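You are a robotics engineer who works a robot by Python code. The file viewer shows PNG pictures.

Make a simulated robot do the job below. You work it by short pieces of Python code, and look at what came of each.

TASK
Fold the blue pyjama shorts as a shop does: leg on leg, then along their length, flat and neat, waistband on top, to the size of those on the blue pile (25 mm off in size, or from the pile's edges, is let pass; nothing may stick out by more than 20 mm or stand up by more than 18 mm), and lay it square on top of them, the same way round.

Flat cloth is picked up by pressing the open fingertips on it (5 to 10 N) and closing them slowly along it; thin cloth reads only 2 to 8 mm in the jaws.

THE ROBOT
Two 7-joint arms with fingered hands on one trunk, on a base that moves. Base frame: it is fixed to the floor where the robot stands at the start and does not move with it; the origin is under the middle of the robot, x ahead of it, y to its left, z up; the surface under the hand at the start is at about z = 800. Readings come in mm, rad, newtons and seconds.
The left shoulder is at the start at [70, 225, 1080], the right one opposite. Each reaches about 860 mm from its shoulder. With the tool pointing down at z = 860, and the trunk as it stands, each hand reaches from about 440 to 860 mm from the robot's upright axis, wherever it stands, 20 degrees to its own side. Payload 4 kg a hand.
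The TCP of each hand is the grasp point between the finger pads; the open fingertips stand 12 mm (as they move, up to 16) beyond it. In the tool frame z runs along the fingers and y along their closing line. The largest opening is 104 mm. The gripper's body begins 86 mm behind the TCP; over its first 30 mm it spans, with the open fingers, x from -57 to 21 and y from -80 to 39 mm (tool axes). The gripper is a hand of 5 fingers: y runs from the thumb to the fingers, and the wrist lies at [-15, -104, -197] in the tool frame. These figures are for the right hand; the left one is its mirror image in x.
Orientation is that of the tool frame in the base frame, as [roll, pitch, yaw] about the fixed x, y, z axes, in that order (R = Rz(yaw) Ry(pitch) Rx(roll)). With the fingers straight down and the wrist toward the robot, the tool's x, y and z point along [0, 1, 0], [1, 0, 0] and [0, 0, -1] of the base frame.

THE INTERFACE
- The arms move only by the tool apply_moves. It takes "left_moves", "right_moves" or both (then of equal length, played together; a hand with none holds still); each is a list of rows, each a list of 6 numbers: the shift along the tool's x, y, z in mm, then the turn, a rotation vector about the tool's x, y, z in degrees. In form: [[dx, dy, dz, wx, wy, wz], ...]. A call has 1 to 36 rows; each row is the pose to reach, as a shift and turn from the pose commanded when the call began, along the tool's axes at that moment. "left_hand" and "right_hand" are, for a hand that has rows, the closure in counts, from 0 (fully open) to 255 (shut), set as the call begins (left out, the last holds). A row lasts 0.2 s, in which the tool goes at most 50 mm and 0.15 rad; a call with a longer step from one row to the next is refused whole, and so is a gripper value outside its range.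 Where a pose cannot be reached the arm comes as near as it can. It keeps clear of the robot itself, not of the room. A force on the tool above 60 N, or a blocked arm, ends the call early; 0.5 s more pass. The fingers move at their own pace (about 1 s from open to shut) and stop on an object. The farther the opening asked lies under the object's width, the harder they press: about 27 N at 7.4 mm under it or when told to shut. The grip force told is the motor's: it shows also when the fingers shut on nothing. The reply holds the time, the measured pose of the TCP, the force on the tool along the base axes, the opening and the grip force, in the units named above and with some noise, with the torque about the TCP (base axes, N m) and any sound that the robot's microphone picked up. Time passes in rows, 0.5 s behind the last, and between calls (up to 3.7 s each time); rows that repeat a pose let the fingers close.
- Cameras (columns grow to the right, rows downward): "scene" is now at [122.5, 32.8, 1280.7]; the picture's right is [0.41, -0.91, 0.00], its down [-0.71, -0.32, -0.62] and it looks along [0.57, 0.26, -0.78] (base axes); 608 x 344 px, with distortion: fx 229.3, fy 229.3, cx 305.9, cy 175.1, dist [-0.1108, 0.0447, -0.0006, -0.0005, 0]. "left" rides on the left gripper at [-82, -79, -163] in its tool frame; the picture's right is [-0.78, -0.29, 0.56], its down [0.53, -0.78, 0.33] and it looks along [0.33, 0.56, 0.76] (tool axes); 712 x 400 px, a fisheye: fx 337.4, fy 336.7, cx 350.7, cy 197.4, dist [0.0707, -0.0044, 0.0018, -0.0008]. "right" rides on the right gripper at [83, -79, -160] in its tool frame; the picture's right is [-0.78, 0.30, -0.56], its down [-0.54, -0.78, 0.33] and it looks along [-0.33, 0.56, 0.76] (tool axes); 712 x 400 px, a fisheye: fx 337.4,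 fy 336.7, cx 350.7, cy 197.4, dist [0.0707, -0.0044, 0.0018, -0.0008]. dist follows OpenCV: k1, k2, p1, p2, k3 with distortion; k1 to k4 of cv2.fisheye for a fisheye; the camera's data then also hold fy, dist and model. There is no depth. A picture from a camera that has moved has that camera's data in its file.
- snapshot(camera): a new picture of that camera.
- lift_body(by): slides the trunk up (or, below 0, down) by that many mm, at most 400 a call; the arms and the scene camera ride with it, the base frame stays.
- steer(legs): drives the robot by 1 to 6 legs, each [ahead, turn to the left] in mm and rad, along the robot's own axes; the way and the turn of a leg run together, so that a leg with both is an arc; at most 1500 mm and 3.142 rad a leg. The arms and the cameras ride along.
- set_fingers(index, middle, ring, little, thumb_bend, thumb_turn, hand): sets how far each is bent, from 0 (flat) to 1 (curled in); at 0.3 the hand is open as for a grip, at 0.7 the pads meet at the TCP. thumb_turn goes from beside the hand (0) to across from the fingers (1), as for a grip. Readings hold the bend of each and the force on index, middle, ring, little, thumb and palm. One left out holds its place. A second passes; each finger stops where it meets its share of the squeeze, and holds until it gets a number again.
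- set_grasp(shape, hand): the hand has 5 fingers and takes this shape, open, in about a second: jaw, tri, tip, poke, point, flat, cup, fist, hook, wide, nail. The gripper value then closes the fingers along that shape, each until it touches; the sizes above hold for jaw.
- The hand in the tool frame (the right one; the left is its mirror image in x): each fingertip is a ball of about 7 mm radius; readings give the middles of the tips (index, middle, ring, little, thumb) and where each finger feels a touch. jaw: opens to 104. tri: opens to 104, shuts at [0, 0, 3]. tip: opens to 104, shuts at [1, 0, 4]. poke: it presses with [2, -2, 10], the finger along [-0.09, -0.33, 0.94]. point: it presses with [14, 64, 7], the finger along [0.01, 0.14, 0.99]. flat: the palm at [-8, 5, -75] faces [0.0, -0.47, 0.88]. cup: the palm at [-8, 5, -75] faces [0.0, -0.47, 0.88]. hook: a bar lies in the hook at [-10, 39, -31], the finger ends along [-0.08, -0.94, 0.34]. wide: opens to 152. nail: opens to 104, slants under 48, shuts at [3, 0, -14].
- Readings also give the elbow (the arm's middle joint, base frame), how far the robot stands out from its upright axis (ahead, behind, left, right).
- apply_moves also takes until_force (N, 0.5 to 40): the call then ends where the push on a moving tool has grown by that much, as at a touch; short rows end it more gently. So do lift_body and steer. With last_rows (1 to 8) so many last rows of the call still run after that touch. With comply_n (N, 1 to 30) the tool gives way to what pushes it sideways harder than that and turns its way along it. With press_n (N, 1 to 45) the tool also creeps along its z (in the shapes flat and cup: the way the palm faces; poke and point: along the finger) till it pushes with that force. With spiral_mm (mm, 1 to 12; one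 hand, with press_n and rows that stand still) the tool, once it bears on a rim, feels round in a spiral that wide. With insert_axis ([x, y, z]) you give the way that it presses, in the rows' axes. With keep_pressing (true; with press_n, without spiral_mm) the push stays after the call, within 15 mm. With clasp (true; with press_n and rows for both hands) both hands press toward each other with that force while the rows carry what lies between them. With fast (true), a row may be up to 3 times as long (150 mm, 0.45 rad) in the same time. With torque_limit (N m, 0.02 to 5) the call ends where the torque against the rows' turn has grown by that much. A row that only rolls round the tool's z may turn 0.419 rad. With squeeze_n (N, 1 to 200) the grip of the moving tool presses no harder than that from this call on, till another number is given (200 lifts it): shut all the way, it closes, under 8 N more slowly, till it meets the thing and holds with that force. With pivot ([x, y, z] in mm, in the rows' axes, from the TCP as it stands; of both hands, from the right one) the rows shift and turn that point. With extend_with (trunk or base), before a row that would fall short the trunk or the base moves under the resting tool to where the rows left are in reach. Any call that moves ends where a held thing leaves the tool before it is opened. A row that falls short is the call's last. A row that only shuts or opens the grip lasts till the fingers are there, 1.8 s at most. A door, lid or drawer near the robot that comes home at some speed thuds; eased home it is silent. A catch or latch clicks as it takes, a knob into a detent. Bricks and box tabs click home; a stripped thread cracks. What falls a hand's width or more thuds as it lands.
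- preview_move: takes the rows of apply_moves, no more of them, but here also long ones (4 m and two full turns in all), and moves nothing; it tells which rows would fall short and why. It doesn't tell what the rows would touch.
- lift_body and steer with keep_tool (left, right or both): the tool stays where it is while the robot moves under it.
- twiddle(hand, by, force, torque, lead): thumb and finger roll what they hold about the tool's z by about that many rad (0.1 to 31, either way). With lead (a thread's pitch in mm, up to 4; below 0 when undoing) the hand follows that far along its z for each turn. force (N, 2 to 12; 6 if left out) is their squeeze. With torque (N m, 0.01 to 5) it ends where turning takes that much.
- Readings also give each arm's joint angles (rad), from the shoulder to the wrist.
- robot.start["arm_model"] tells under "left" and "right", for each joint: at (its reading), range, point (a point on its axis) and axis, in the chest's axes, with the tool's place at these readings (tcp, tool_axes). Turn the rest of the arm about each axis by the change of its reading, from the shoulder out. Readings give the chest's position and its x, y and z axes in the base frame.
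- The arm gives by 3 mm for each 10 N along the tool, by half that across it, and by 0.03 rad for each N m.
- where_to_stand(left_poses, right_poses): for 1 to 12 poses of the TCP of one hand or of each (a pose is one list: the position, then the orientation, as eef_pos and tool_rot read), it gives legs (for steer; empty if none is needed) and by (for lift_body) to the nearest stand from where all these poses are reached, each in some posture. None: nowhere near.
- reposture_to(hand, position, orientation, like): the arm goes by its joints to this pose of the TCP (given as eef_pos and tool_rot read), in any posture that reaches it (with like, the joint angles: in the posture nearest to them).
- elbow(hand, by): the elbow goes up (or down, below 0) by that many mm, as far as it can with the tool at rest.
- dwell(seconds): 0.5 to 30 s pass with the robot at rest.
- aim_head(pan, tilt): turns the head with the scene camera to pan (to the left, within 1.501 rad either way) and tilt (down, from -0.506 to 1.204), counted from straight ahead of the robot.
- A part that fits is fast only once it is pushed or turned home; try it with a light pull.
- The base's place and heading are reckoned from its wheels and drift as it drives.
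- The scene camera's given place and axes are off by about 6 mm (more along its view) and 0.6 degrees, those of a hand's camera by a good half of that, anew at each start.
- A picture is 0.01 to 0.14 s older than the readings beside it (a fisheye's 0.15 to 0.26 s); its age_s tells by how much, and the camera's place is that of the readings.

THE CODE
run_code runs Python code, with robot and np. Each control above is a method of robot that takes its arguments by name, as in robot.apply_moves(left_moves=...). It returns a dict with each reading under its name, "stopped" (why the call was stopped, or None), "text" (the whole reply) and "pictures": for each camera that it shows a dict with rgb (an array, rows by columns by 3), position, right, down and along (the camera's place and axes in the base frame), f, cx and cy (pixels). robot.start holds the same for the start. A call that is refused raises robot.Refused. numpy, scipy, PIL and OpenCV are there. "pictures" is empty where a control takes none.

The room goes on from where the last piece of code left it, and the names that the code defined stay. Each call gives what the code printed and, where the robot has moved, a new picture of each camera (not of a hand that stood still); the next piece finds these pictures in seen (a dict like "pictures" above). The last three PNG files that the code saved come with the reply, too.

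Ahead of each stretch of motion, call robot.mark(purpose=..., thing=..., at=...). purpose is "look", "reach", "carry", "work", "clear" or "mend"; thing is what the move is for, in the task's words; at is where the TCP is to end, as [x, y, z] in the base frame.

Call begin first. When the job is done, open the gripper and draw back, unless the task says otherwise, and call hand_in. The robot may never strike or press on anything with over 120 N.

Request:
begin()

```text
The code runs in /workdir/runs/start0.
time: 0.0
left_eef_pos: [415.3, 378.5, 1099.8]
left_tool_rot: [-3.14, 0.002, 1.571]
left_contact_force: [0.0, 0.0, 0.0]
left_ft_torque: [0.0, 0.0, 0.0]
left_gripper_width: 103.7
left_gripper_force: 0.0
left_shape: jaw
left_bend: [0.3, 0.3, 0.3, 0.3, 0.3, 0.97]
left_finger forces: [0.0, 0.1, 0.1, 0.1, 0.0, 0.1]
left_fingertips: [[-5.7, 58.2, 3.8], [11.2, 59.1, 4.6], [28.4, 59.7, 0.4], [43.4, 57.3, -18.9], [-0.3, -59.0, 2.1]]
left_joint angles: [0.239, 1.841, 0.347, 2.054, 1.761, -1.395, 0.567]
left_elbow: [66.0, 541.0, 1176.0]
right_eef_pos: [500.7, -90.8, 1103.6]
right_tool_rot: [-3.142, 0.0, 1.571]
right_contact_force: [0.0, 0.0, 0.0]
right_ft_torque: [0.0, 0.0, 0.0]
right_gripper_width: 103.7
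right_gripper_force: 0.0
right_shape: jaw
right_bend: [0.3, 0.3, 0.3, 0.3, 0.3, 0.97]
right_finger forces: [0.0, 0.0, 0.0, 0.1, 0.1, 0.0]
right_fingertips: [[6.1, 57.9, 2.7], [-11.2, 59.0, 4.2], [-28.2, 58.6, 0.6], [-43.5, 56.9, -18.5], [-0.1, -59.0, 2.9]]
right_joint angles: [1.73, 0.499, -1.028, 1.873, -1.915, 1.957, -1.951]
right_elbow: [363.0, -368.0, 1138.0]
trunk travel left (down, up): [-575.0, 365.0]
robot x, y, heading: [-0.6, -1.0, 0.001]
stands out: [580.0, 270.0, 620.0, 440.0]
chest position: [0.2, 0.1, 1079.9]
chest axes: [[1.0, 0.0, -0.0002], [0.0, 1.0, -0.0001], [0.0002, 0.0001, 1.0]]
head pan, tilt: [0.424, 0.897]
at 0 s; pictures: scene, right, left
```

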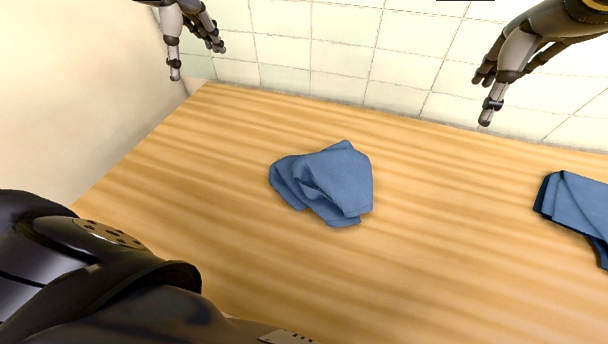

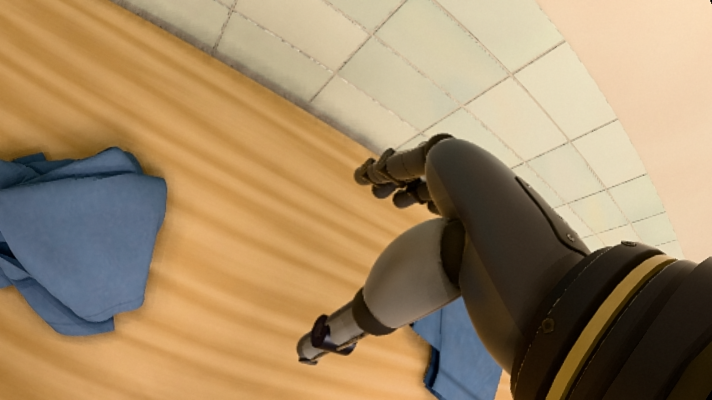

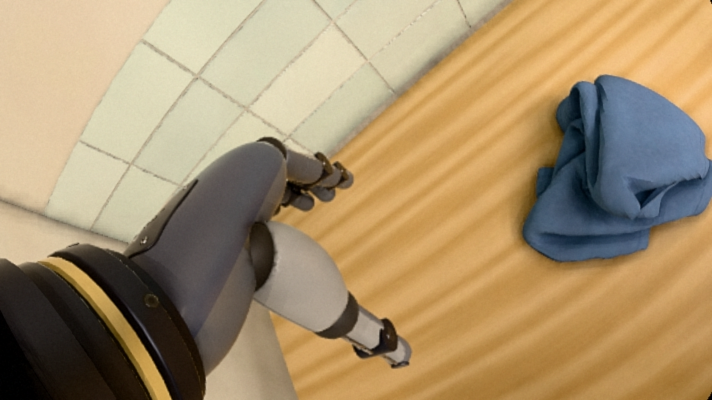

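```python
import numpy as np, cv2, json
from PIL import Image
print(robot.start.keys())
P=robot.start['pictures']
for k,v in P.items():
    print(k,{a:(b if a!='rgb' else b.shape) for a,b in v.items()})
print(robot.start['arm_model'])
print([m for m in dir(robot) if not m.startswith('_')])
def up(p,name,box=None,s=3):
    im=p['rgb']
    if box: im=im[box[1]:box[3],box[0]:box[2]]
    Image.fromarray(cv2.resize(im,None,fx=s,fy=s,interpolation=cv2.INTER_CUBIC)).save(name)
up(P['scene'],'a.png',None,2.5)
up(P['left'],'b.png',(480,40,712,300),4)
up(P['right'],'c.png',(0,110,230,360),4)
```

```text
dict_keys(['stopped', 'text', 'time', 'left_eef_pos', 'left_tool_rot', 'left_contact_force', 'left_ft_torque', 'left_gripper_width', 'left_gripper_force', 'left_shape', 'left_bend', 'left_finger forces', 'left_fingertips', 'left_joint angles', 'left_elbow', 'right_eef_pos', 'right_tool_rot', 'right_contact_force', 'right_ft_torque', 'right_gripper_width', 'right_gripper_force', 'right_shape', 'right_bend', 'right_finger forces', 'right_fingertips', 'right_joint angles', 'right_elbow', 'trunk travel left (down, up)', 'robot x, y, heading', 'stands out', 'chest position', 'chest axes', 'head pan, tilt', 'pictures', 'arm_model'])
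scene {'position': array([ 122.5,   32.8, 1280.7]), 'right': array([ 4.117e-01, -9.113e-01,  1.000e-04]), 'down': array([-0.7119, -0.3216, -0.6243]), 'along': array([ 0.5689,  0.257 , -0.7812]), 'f': 229.3, 'cx': 305.9, 'cy': 175.1, 'fy': 229.3, 'dist': array([-0.1108,  0.0447, -0.0006, -0.0005,  0.    ]), 'model': 'radial', 'age_s': 0.03, 'rgb': (344, 608, 3)}
right {'position': array([ 422.1,   -7.2, 1264.9]), 'right': array([ 0.2952, -0.7761,  0.5573]), 'down': array([-0.7767, -0.5346, -0.3331]), 'along': array([ 0.5564, -0.3345, -0.7606]), 'f': 337.4, 'cx': 350.7, 'cy': 197.4, 'fy': 336.7, 'dist': array([ 0.0707, -0.0044,  0.0018, -0.0008]), 'model': 'fisheye', 'age_s': 0.251, 'rgb': (400, 712, 3)}
left {'position': array([ 336.5,  296.6, 1263.6]), 'right': array([-0.2957, -0.7767, -0.5562]), 'down': array([-0.7762,  0.5347, -0.3341]), 'along': array([ 0.557 ,  0.3329, -0.761 ]), 'f': 337.4, 'cx': 350.7, 'cy': 197.4, 'fy': 336.7, 'dist': array([ 0.0707, -0.0044,  0.0018, -0.0008]), 'model': 'fisheye', 'age_s': 0.223, 'rgb': (400, 712, 3)}
{'left': {'at': [0.23981, 1.84097, 0.34715, 2.0546, 1.76034, -1.39452, 0.56758], 'range': [[-1.15192, 2.96706], [-0.40143, 2.56563], [-2.56563, 2.56563], [0.03491, 2.51327], [-2.86234, 2.86234], [-2.00713, 2.00713], [-3.00197, 3.00197]], 'point': [[69.8, 154.9, 0.1], [69.8, 224.9, 0.1], [63.6, 320.3, 25.8], [65.6, 541.1, 96.5], [148.6, 504.8, 141.8], [310.7, 393.4, 217.5], [343.7, 393.4, 173.5]], 'axis': [[0.0, -1.0, -0.0001], [0.9713, 0.0, 0.2377], [0.0634, -0.9637, -0.2594], [0.5458, 0.2511, -0.7994], [-0.7691, 0.5286, -0.3591], [-0.4293, -0.8436, -0.3225], [-0.601, 0.0004, 0.7992]], 'slides': [False, False, False, False, False, False, False], 'tcp': [415.0, 378.3, 20.2], 'tool_axes': [[-0.0004, 1.0, -0.0008], [1.0, 0.0004, -0.001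], [-0.001, -0.0008, -1.0]]}, 'right': {'at': [1.73032, 0.49882, -1.0273, 1.87344, -1.91428, 1.95651, -1.9518], 'range': [[-1.15192, 2.96706], [-0.40143, 2.56563], [-2.56563, 2.56563], [0.03491, 2.51327], [-2.86234, 2.86234], [-2.00713, 2.00713], [-3.00197, 3.00197]], 'point': [[69.8, -155.1, 0.1], [69.8, -225.1, 0.0], [155.7, -272.5, 13.9], [362.4, -368.0, 57.6], [385.7, -287.3, 114.1], [396.0, -106.0, 221.2], [429.1, -106.0, 177.2]], 'axis': [[0.0, -1.0, -0.0001], [0.159, 0.0001, -0.9873], [0.867, -0.4784, 0.1396], [-0.3803, -0.4542, 0.8057], [0.0489, 0.86, 0.5079], [-0.7416, 0.3719, -0.5583], [0.6015, 0.0001, -0.7989]], 'slides': [False, False, False, False, False, False, False], 'tcp': [500.4, -91.0, 23.9], 'tool_axes': [[0.0001, 1.0, 0.0002], [1.0, -0.0001, -0.0004], [-0.0004, 0.0002, -1.0]]}}
['Refused', 'start']
at 0 s; pictures: a.png, b.png, c.png
```

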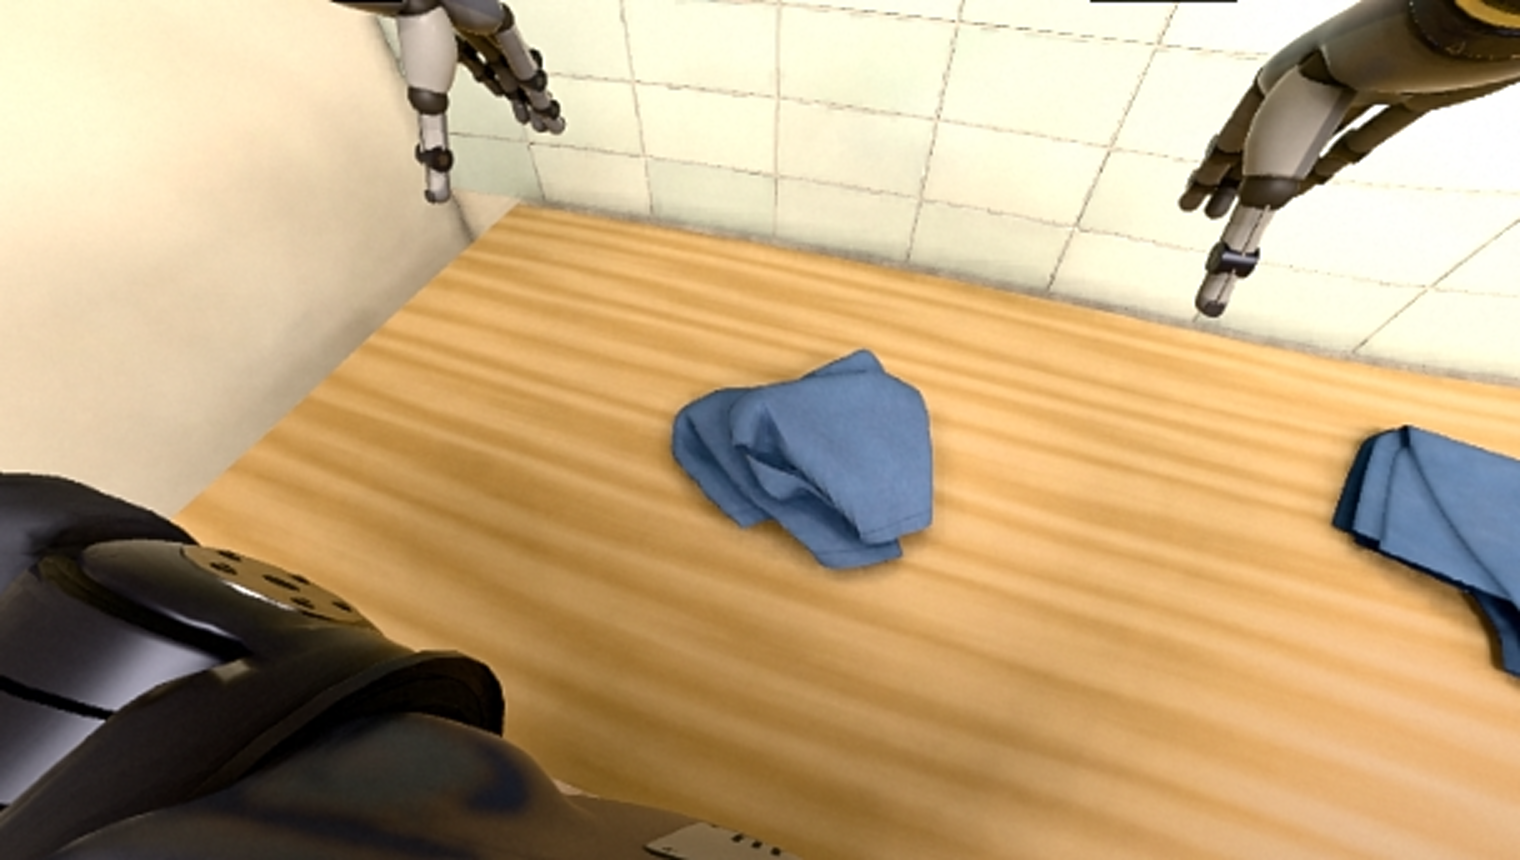

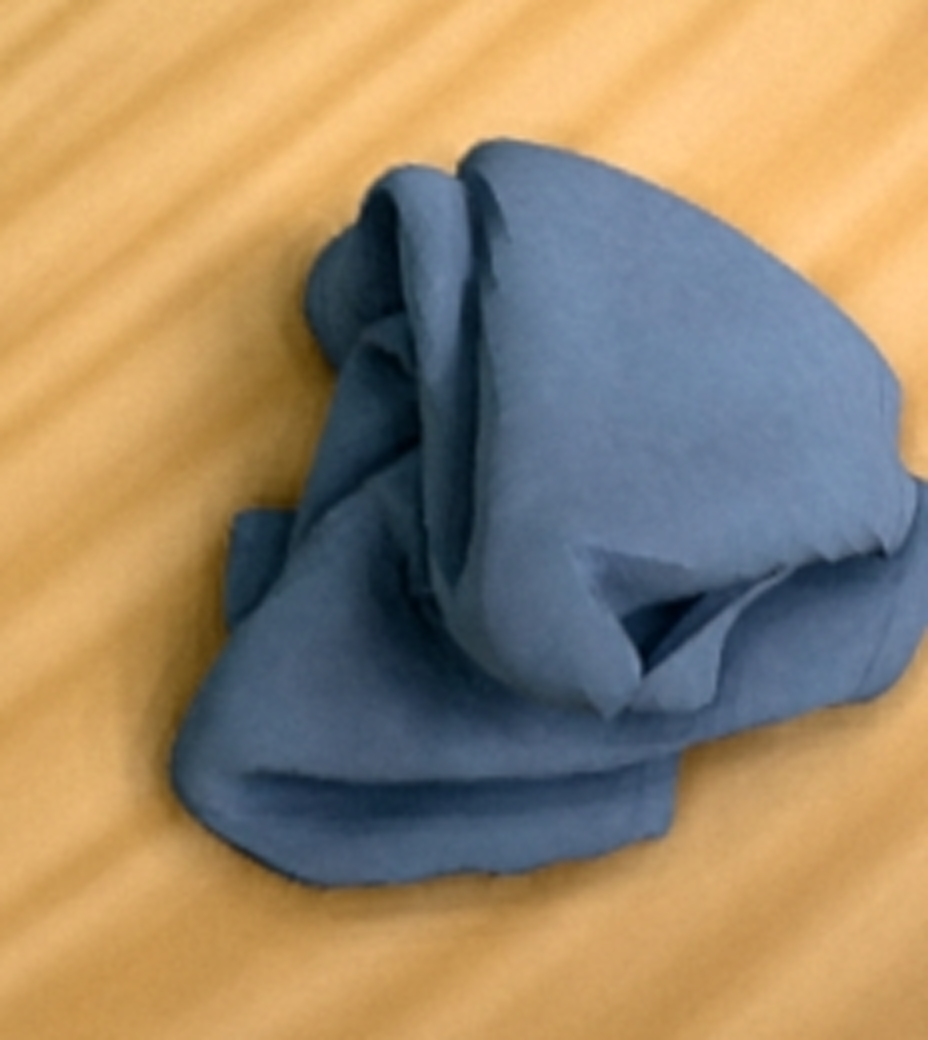

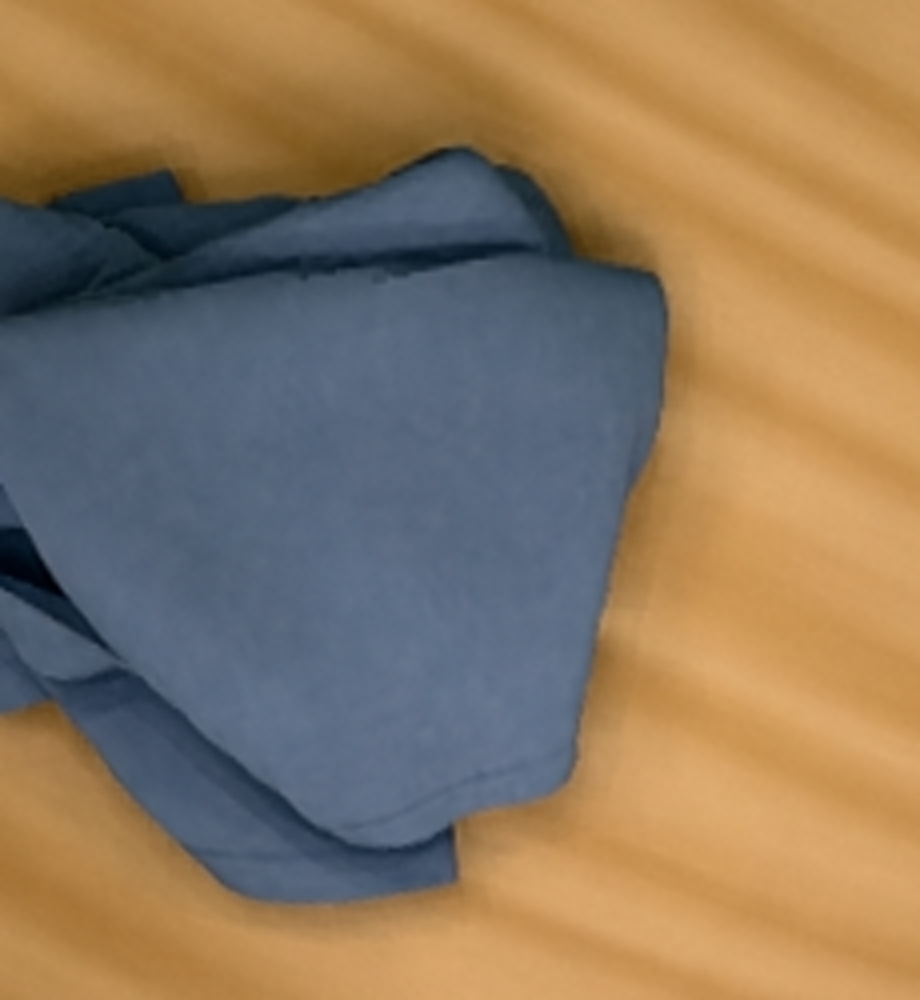

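```python
from scipy.spatial.transform import Rotation as Rot
def proj(p,X):
    X=np.asarray(X,float); sh=X.shape[:-1]
    d=X.reshape(-1,3)-p['position']
    x=d@p['right']; y=d@p['down']; z=d@p['along']
    D=p['dist']
    if p['model']=='fisheye':
        r=np.hypot(x,y); th=np.arctan2(r,z)
        td=th*(1+D[0]*th**2+D[1]*th**4+D[2]*th**6+D[3]*th**8)
        s=td/np.maximum(r,1e-9); u=x*s; v=y*s
        bad=th>1.4
    else:
        a=x/np.maximum(z,1e-6); b=y/np.maximum(z,1e-6); r2=a*a+b*b
        k=1+D[0]*r2+D[1]*r2**2+D[4]*r2**3
        u=a*k+2*D[2]*a*b+D[3]*(r2+2*a*a); v=b*k+D[2]*(r2+2*b*b)+2*D[3]*a*b
        bad=(z<=1)|(r2>4)
    o=np.stack([u*p['f']+p['cx'],v*p['fy']+p['cy']],-1); o[bad]=-1000
    return o.reshape(sh+(2,))
def ray(p,uv):
    K=np.array([[p['f'],0,p['cx']],[0,p['fy'],p['cy']],[0,0,1]])
    uv=np.array(uv,float).reshape(-1,1,2)
    if p['model']=='fisheye': n=cv2.fisheye.undistortPoints(uv,K,np.array(p['dist'],float))
    else: n=cv2.undistortPointsIter(uv,K,np.array(p['dist'],float),None,None,(3,50,1e-9))
    n=n.reshape(-1,2)
    d=n[:,:1]*p['right']+n[:,1:]*p['down']+p['along']
    return d/np.linalg.norm(d,axis=1,keepdims=True)
def onz(p,uv,z=800):
    d=ray(p,uv); t=(z-p['position'][2])/d[:,2]
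    return (p['position']+d*t[:,None]).squeeze()
def tri(*obs):
    A=np.zeros((3,3)); b=np.zeros(3)
    for p,uv in obs:
        d=ray(p,uv)[0]; M=np.eye(3)-np.outer(d,d); A+=M; b+=M@p['position']
    X=np.linalg.solve(A,b)
    return X.round(1),[float(np.linalg.norm(np.cross(X-p['position'],ray(p,uv)[0])).round(1)) for p,uv in obs]
def ortho(p,name=None,xr=(250,850),yr=(-550,600),z=800,s=1.3,grid=50,gam=1.0,pts=None):
    xs=np.arange(xr[1],xr[0],-1/s); ys=np.arange(yr[1],yr[0],-1/s)
    Xg,Yg=np.meshgrid(xs,ys,indexing='ij')
    uv=proj(p,np.stack([Xg,Yg,np.full_like(Xg,z)],-1)).astype(np.float32)
    im=cv2.remap(p['rgb'],uv[...,0],uv[...,1],cv2.INTER_CUBIC)
    if gam!=1: im=(255*(im/255.)**gam).astype(np.uint8)
    im=np.ascontiguousarray(im)
    if grid:
        for x in range(int(np.ceil(xr[0]/grid))*grid,xr[1],grid):
            r=int((xr[1]-x)*s); cv2.putText(im,str(x),(2,r+4),0,0.42,(255,0,0),1)
            for y in range(int(np.ceil(yr[0]/grid))*grid,yr[1],grid):
                c=int((yr[1]-y)*s); cv2.drawMarker(im,(c,r),(255,0,0),0,5,1)
        for y in range(int(np.ceil(yr[0]/grid))*grid,yr[1],grid):
            c=int((yr[1]-y)*s); cv2.putText(im,str(y),(c-14,12),0,0.42,(255,0,0),1)
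    if pts is not None:
        for q in pts: cv2.circle(im,(int((yr[1]-q[1])*s),int((xr[1]-q[0])*s)),4,(0,255,0),1)
    if name: Image.fromarray(im).save(name)
    return im
P0=P
robot.mark(purpose='look',thing='blue pile',at=[500.7,-90.8,1103.6])
r=robot.aim_head(pan=-0.45,tilt=0.95)
print(r['text'])
p=r['pictures'].get('scene') or robot.snapshot(camera='scene')['pictures']['scene']
Ppile=p
ortho(P0['scene'],'a.png',yr=(-400,800),xr=(150,900),s=1.2)
ortho(p,'b.png',yr=(-800,400),xr=(150,900),s=1.2)
up(p,'c.png',None,2.5)
```

```text
time: 1.6
left_eef_pos: [415.3, 378.5, 1099.8]
left_tool_rot: [-3.14, 0.002, 1.571]
left_contact_force: [0.7, -0.2, 0.3]
left_ft_torque: [0.05, 0.13, -0.05]
left_gripper_width: 103.7
left_gripper_force: 0.1
left_shape: jaw
left_bend: [0.3, 0.3, 0.3, 0.3, 0.3, 0.97]
left_finger forces: [0.0, 0.0, 0.1, 0.1, 0.0, 0.0]
left_fingertips: [[-5.7, 58.2, 3.8], [11.2, 59.1, 4.6], [28.4, 59.7, 0.4], [43.4, 57.3, -18.9], [-0.3, -59.0, 2.1]]
left_joint angles: [0.239, 1.841, 0.347, 2.054, 1.761, -1.395, 0.567]
left_elbow: [66.0, 541.0, 1176.0]
right_eef_pos: [500.7, -90.8, 1103.6]
right_tool_rot: [-3.142, 0.0, 1.571]
right_contact_force: [0.1, 0.2, -0.7]
right_ft_torque: [0.01, -0.04, -0.03]
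right_gripper_width: 103.7
right_gripper_force: 0.0
right_shape: jaw
right_bend: [0.3, 0.3, 0.3, 0.3, 0.3, 0.97]
right_finger forces: [0.0, 0.1, 0.0, 0.0, 0.0, 0.0]
right_fingertips: [[6.1, 57.9, 2.7], [-11.2, 59.0, 4.2], [-28.2, 58.6, 0.6], [-43.5, 56.9, -18.5], [-0.1, -59.0, 2.9]]
right_joint angles: [1.73, 0.499, -1.028, 1.873, -1.915, 1.957, -1.951]
right_elbow: [363.0, -368.0, 1138.0]
trunk travel left (down, up): [-575.0, 365.0]
robot x, y, heading: [-0.6, -1.0, 0.001]
stands out: [580.0, 270.0, 620.0, 440.0]
chest position: [0.1, 0.0, 1079.9]
chest axes: [[1.0, 0.0, -0.0001], [0.0, 1.0, -0.0001], [0.0001, 0.0001, 1.0]]
head pan, tilt: [-0.452, 0.951]
at 2 s; pictures: scene, a.png, b.png, c.png
```

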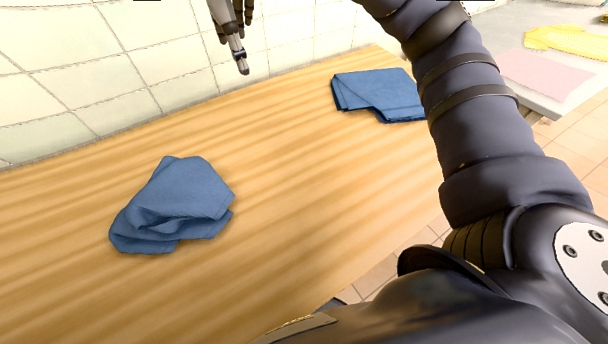

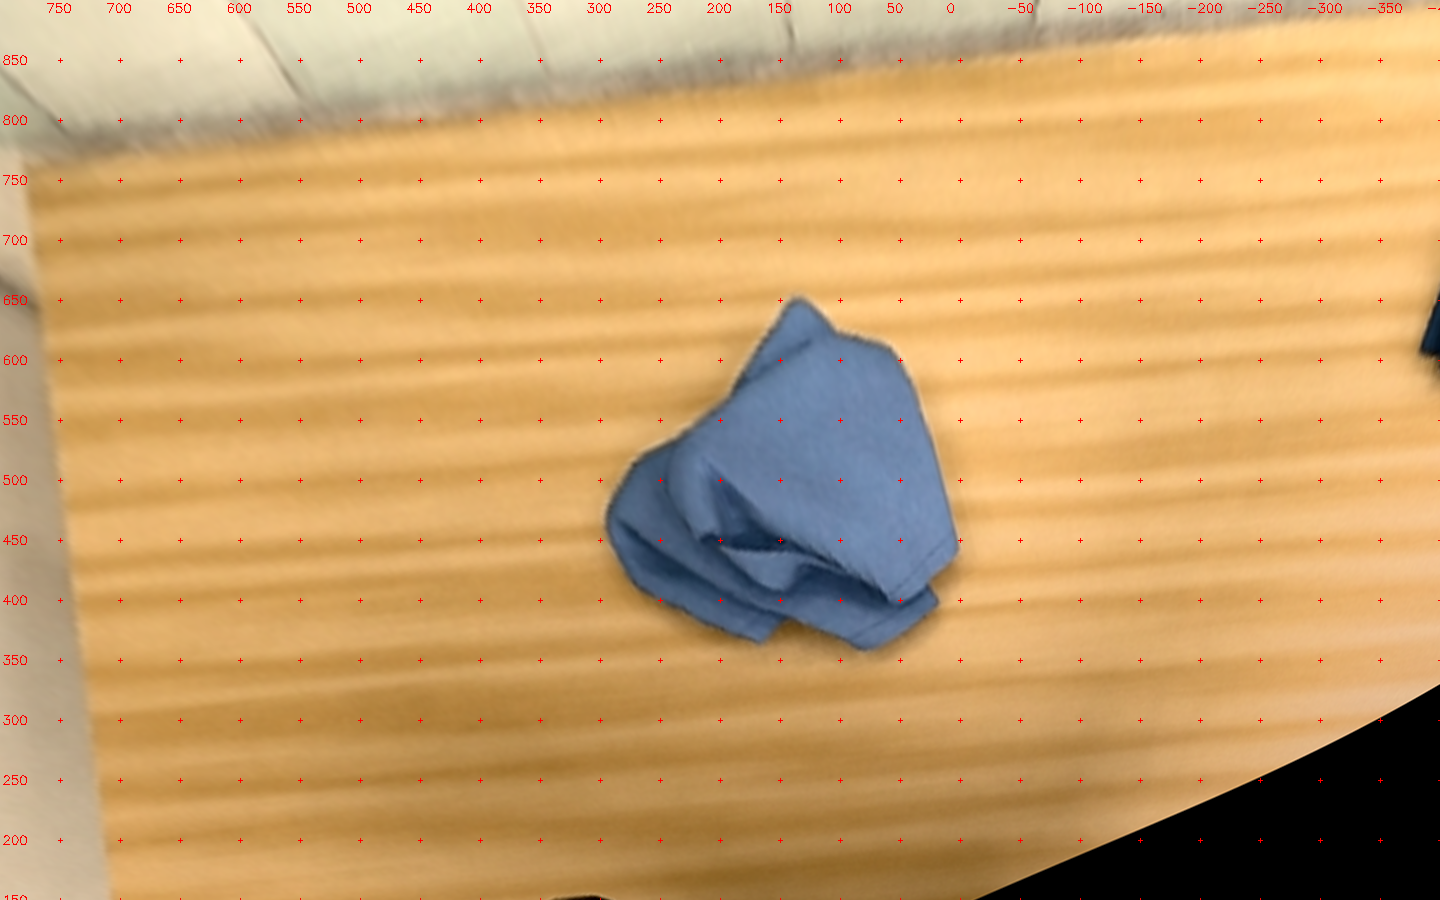

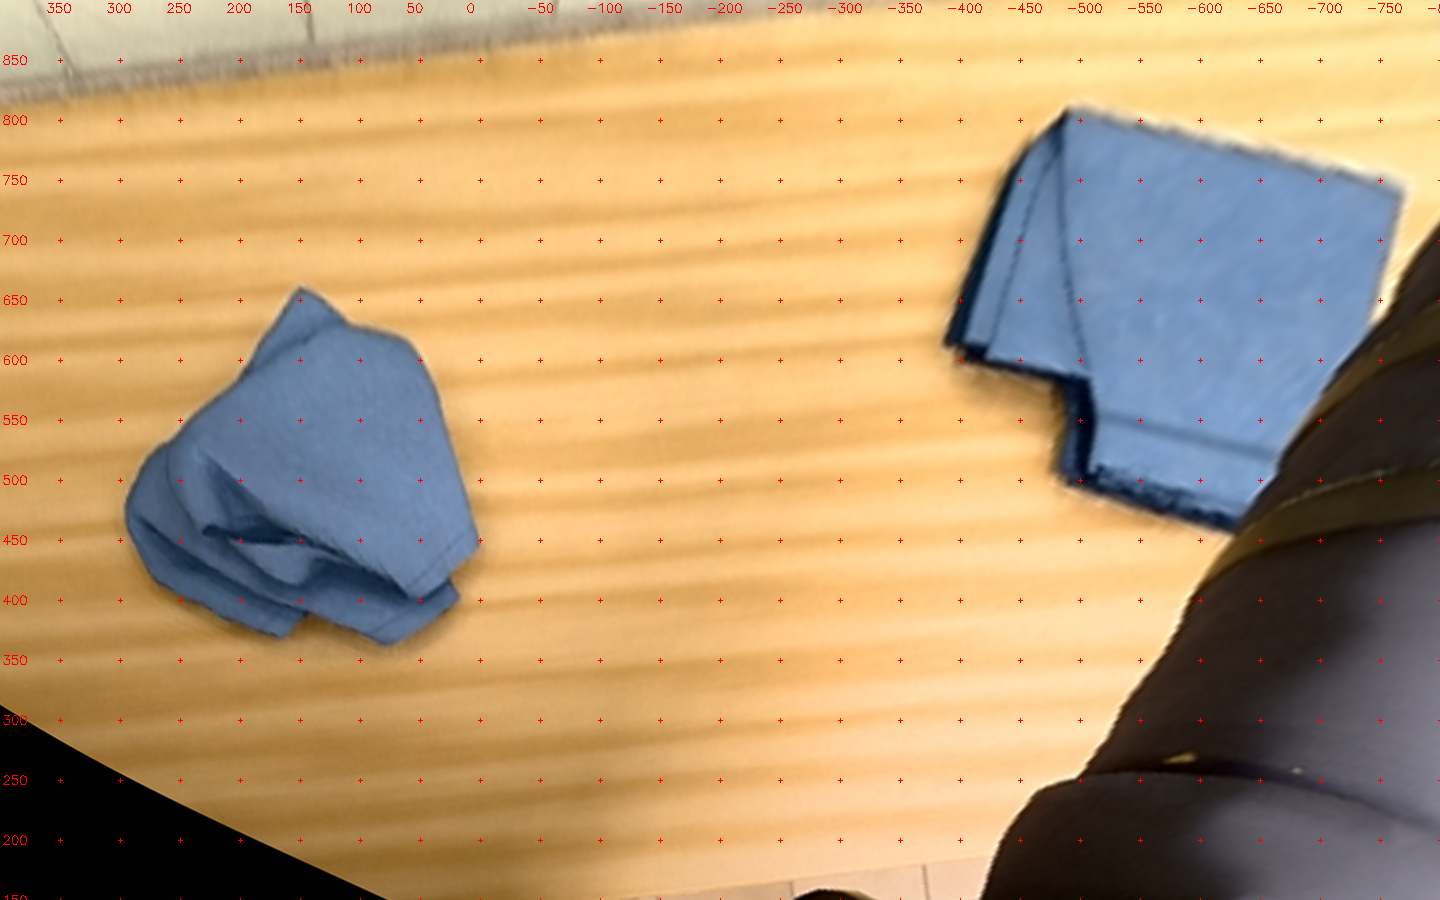

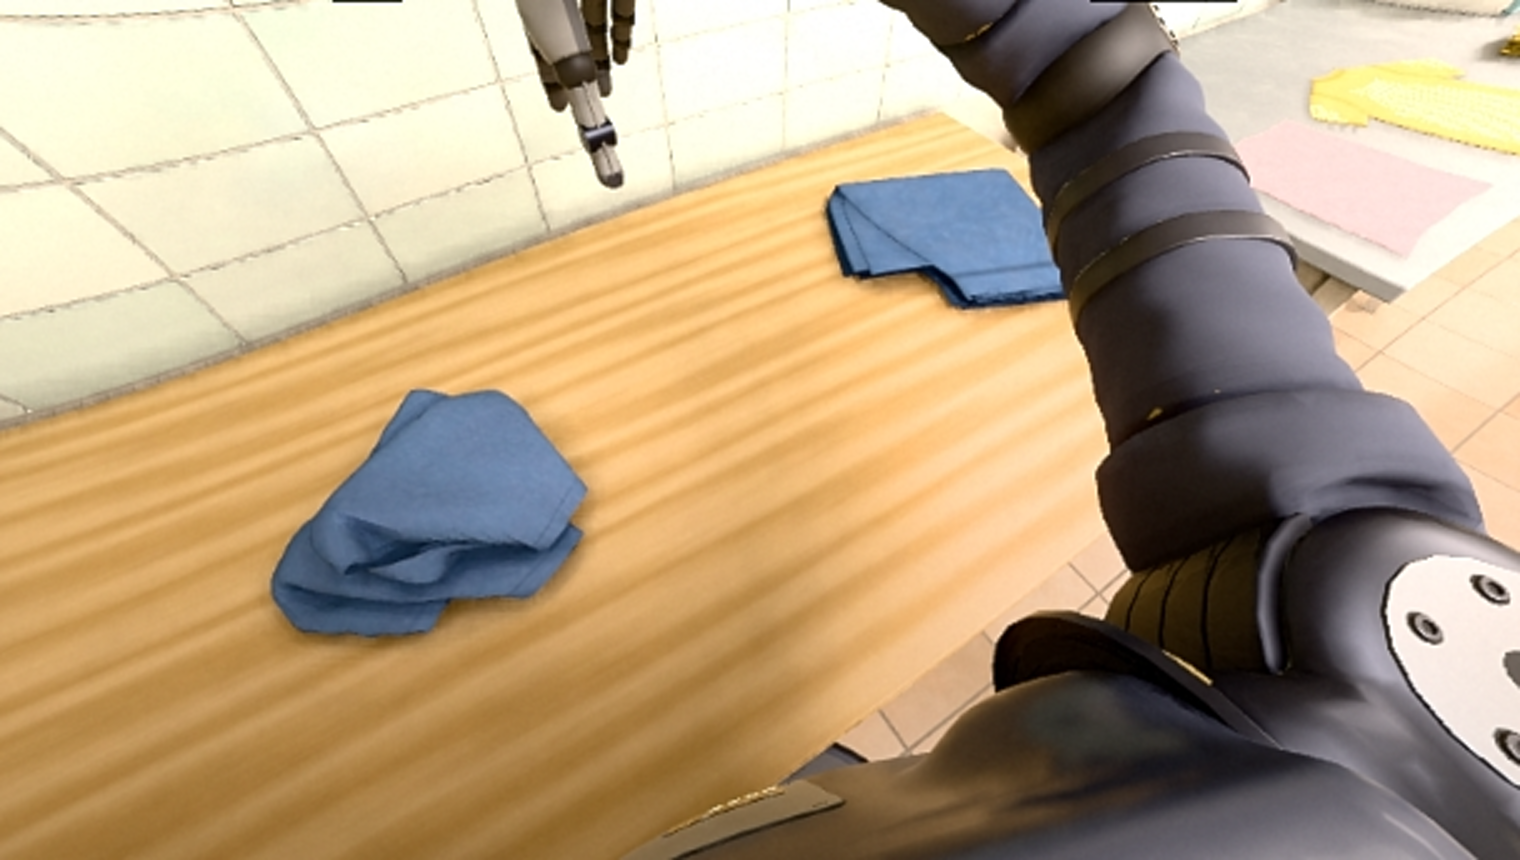

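```python
def snap(cam,n=6):
    ps=[robot.snapshot(camera=cam)['pictures'][cam] for i in range(n)]
    p=dict(ps[-1]); p['rgb']=np.mean([q['rgb'].astype(float) for q in ps],0).round().astype(np.uint8); return p
def enh(p,name,box,s=5,lo=None,hi=None,ticks=True):
    im=p['rgb'][box[1]:box[3],box[0]:box[2]].astype(float)
    m=im[...,2]>im[...,0]+10
    g=im[...,1]*0.5+im[...,2]*0.5
    if lo is None: lo=np.percentile(g[m],1)*0.6
    if hi is None: hi=np.percentile(g[m],99.5)*1.1
    o=np.clip((im-lo)/(hi-lo),0,1)*255
    o=cv2.resize(o,None,fx=s,fy=s,interpolation=cv2.INTER_LANCZOS4)
    o=o+0.8*(o-cv2.GaussianBlur(o,(0,0),s*1.2))
    o=np.ascontiguousarray(np.clip(o,0,255).astype(np.uint8))
    if ticks:
        for u in range((box[0]+19)//20*20,box[2],20):
            c=int((u-box[0]+.5)*s); cv2.line(o,(c,0),(c,8),(255,0,0)); cv2.putText(o,str(u),(c-12,20),0,0.42,(255,0,0),1)
        for v in range((box[1]+19)//20*20,box[3],20):
            c=int((v-box[1]+.5)*s); cv2.line(o,(0,c),(8,c),(255,0,0)); cv2.putText(o,str(v),(10,c+4),0,0.42,(255,0,0),1)
    Image.fromarray(o).save(name)
S=snap('scene');L=snap('left');R=snap('right')
S0,L0,R0=S,L,R
enh(S,'a.png',(95,140,250,270),7)
enh(L,'b.png',(505,60,712,280),5)
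enh(S,'c.png',(320,55,440,135),10)
print(robot.snapshot(camera='scene')['time'])
```

```text
Traceback (most recent call last):
  File "code3", line 26, in <module>
    print(robot.snapshot(camera='scene')['time'])
          ~~~~~~~~~~~~~~~~~~~~~~~~~~~~~~^^^^^^^^
KeyError: 'time'
at 2 s; pictures: a.png, b.png, c.png
```

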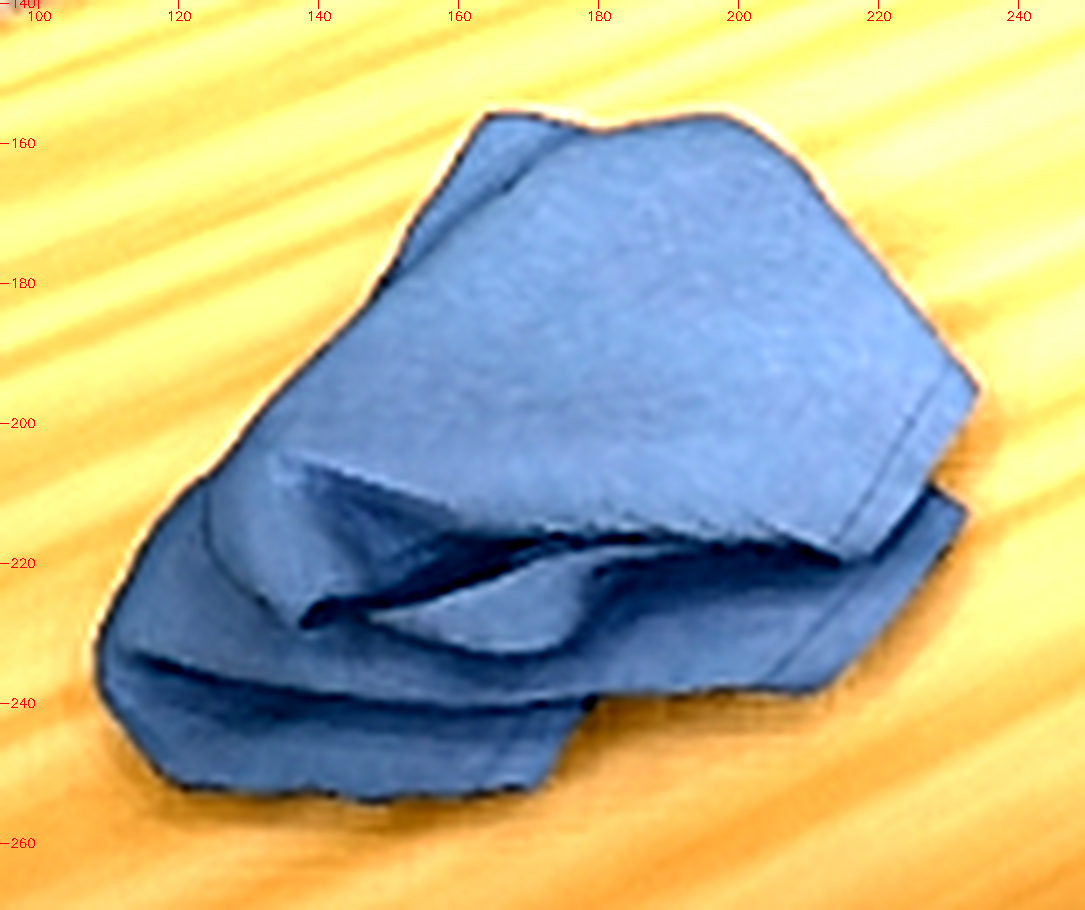

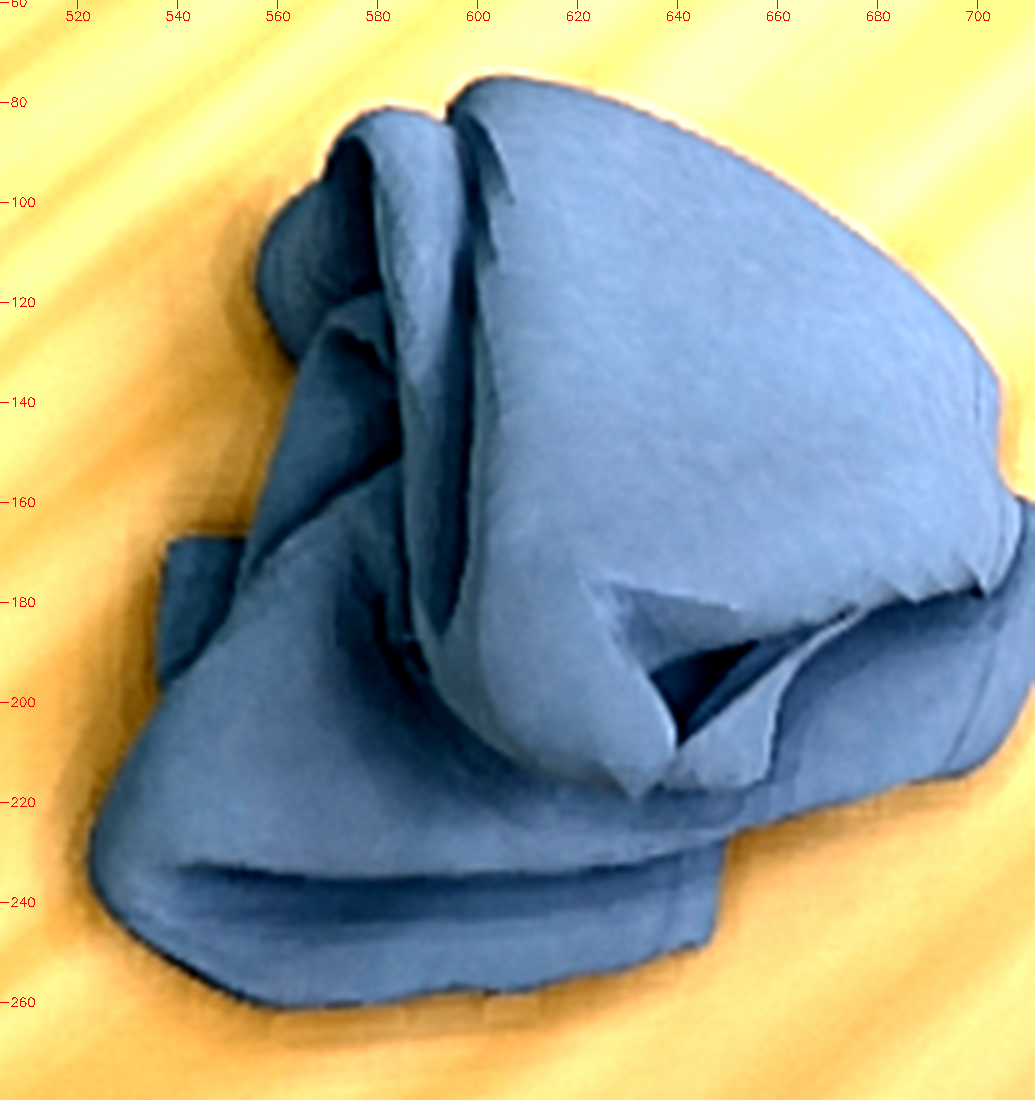

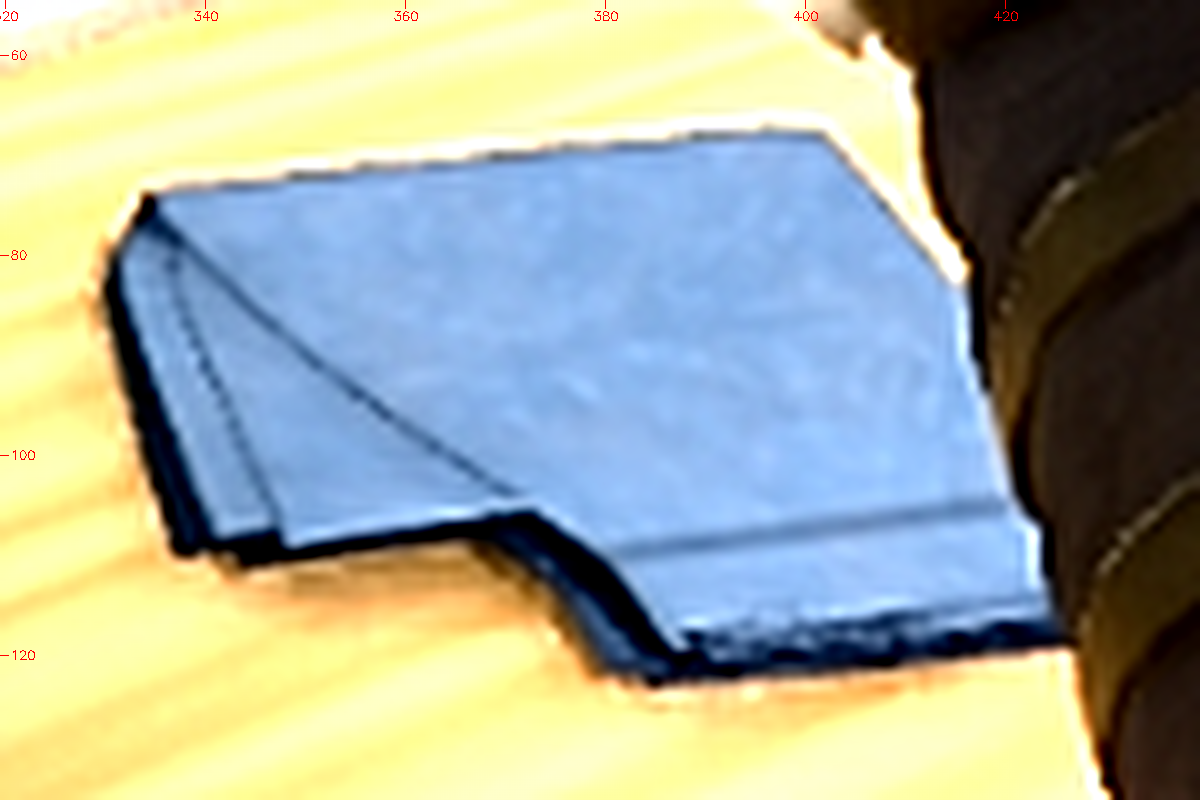

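```python
enh(L,'a.png',(520,140,590,220),12,lo=15,hi=110)
enh(R,'b.png',(0,135,175,345),5)
enh(R,'c.png',(0,135,80,195),12,lo=15,hi=110)
print('corner',tri((L,(538.3,167.3)),(R,(41.5,152.5))), onz(L,(538.3,167.3),803), onz(R,(41.5,152.5),803))
print('C',tri((L,(646.5,247.5)),(S,(171.5,251.5)),(P0['scene'],(297,210.5))))
print('B',tri((R,(114,330)),(S,(232.5,212.7)),(P0['scene'],(360.5,222))))
print('A',tri((R,(142,307)),(S,(234,195)),(P0['scene'],(372.5,209)),(L,(704,138))))
print('top',tri((L,(632,218)),(S,(138,229))),tri((L,(622,175)),(S,(135,205))))
```

```text
corner (array([530.1, 216.9, 815.8]), [3.0, 3.0]) [532.30272806 214.05404992 803.        ] [536.25905365 224.51964707 803.        ]
C (array([361.4, 161.2, 811. ]), [0.2, 2.4, 2.5])
B (array([400.2,  17.1, 799.8]), [0.9, 2.3, 2.3])
A (array([4.364e+02, 5.000e-01, 8.099e+02]), [5.5, 3.5, 0.5, 8.5])
top (array([390.1, 179.8, 892. ]), [0.5, 0.5]) (array([426.5, 169.2, 916.4]), [0.0, 0.0])
at 2 s; pictures: a.png, b.png, c.png
```

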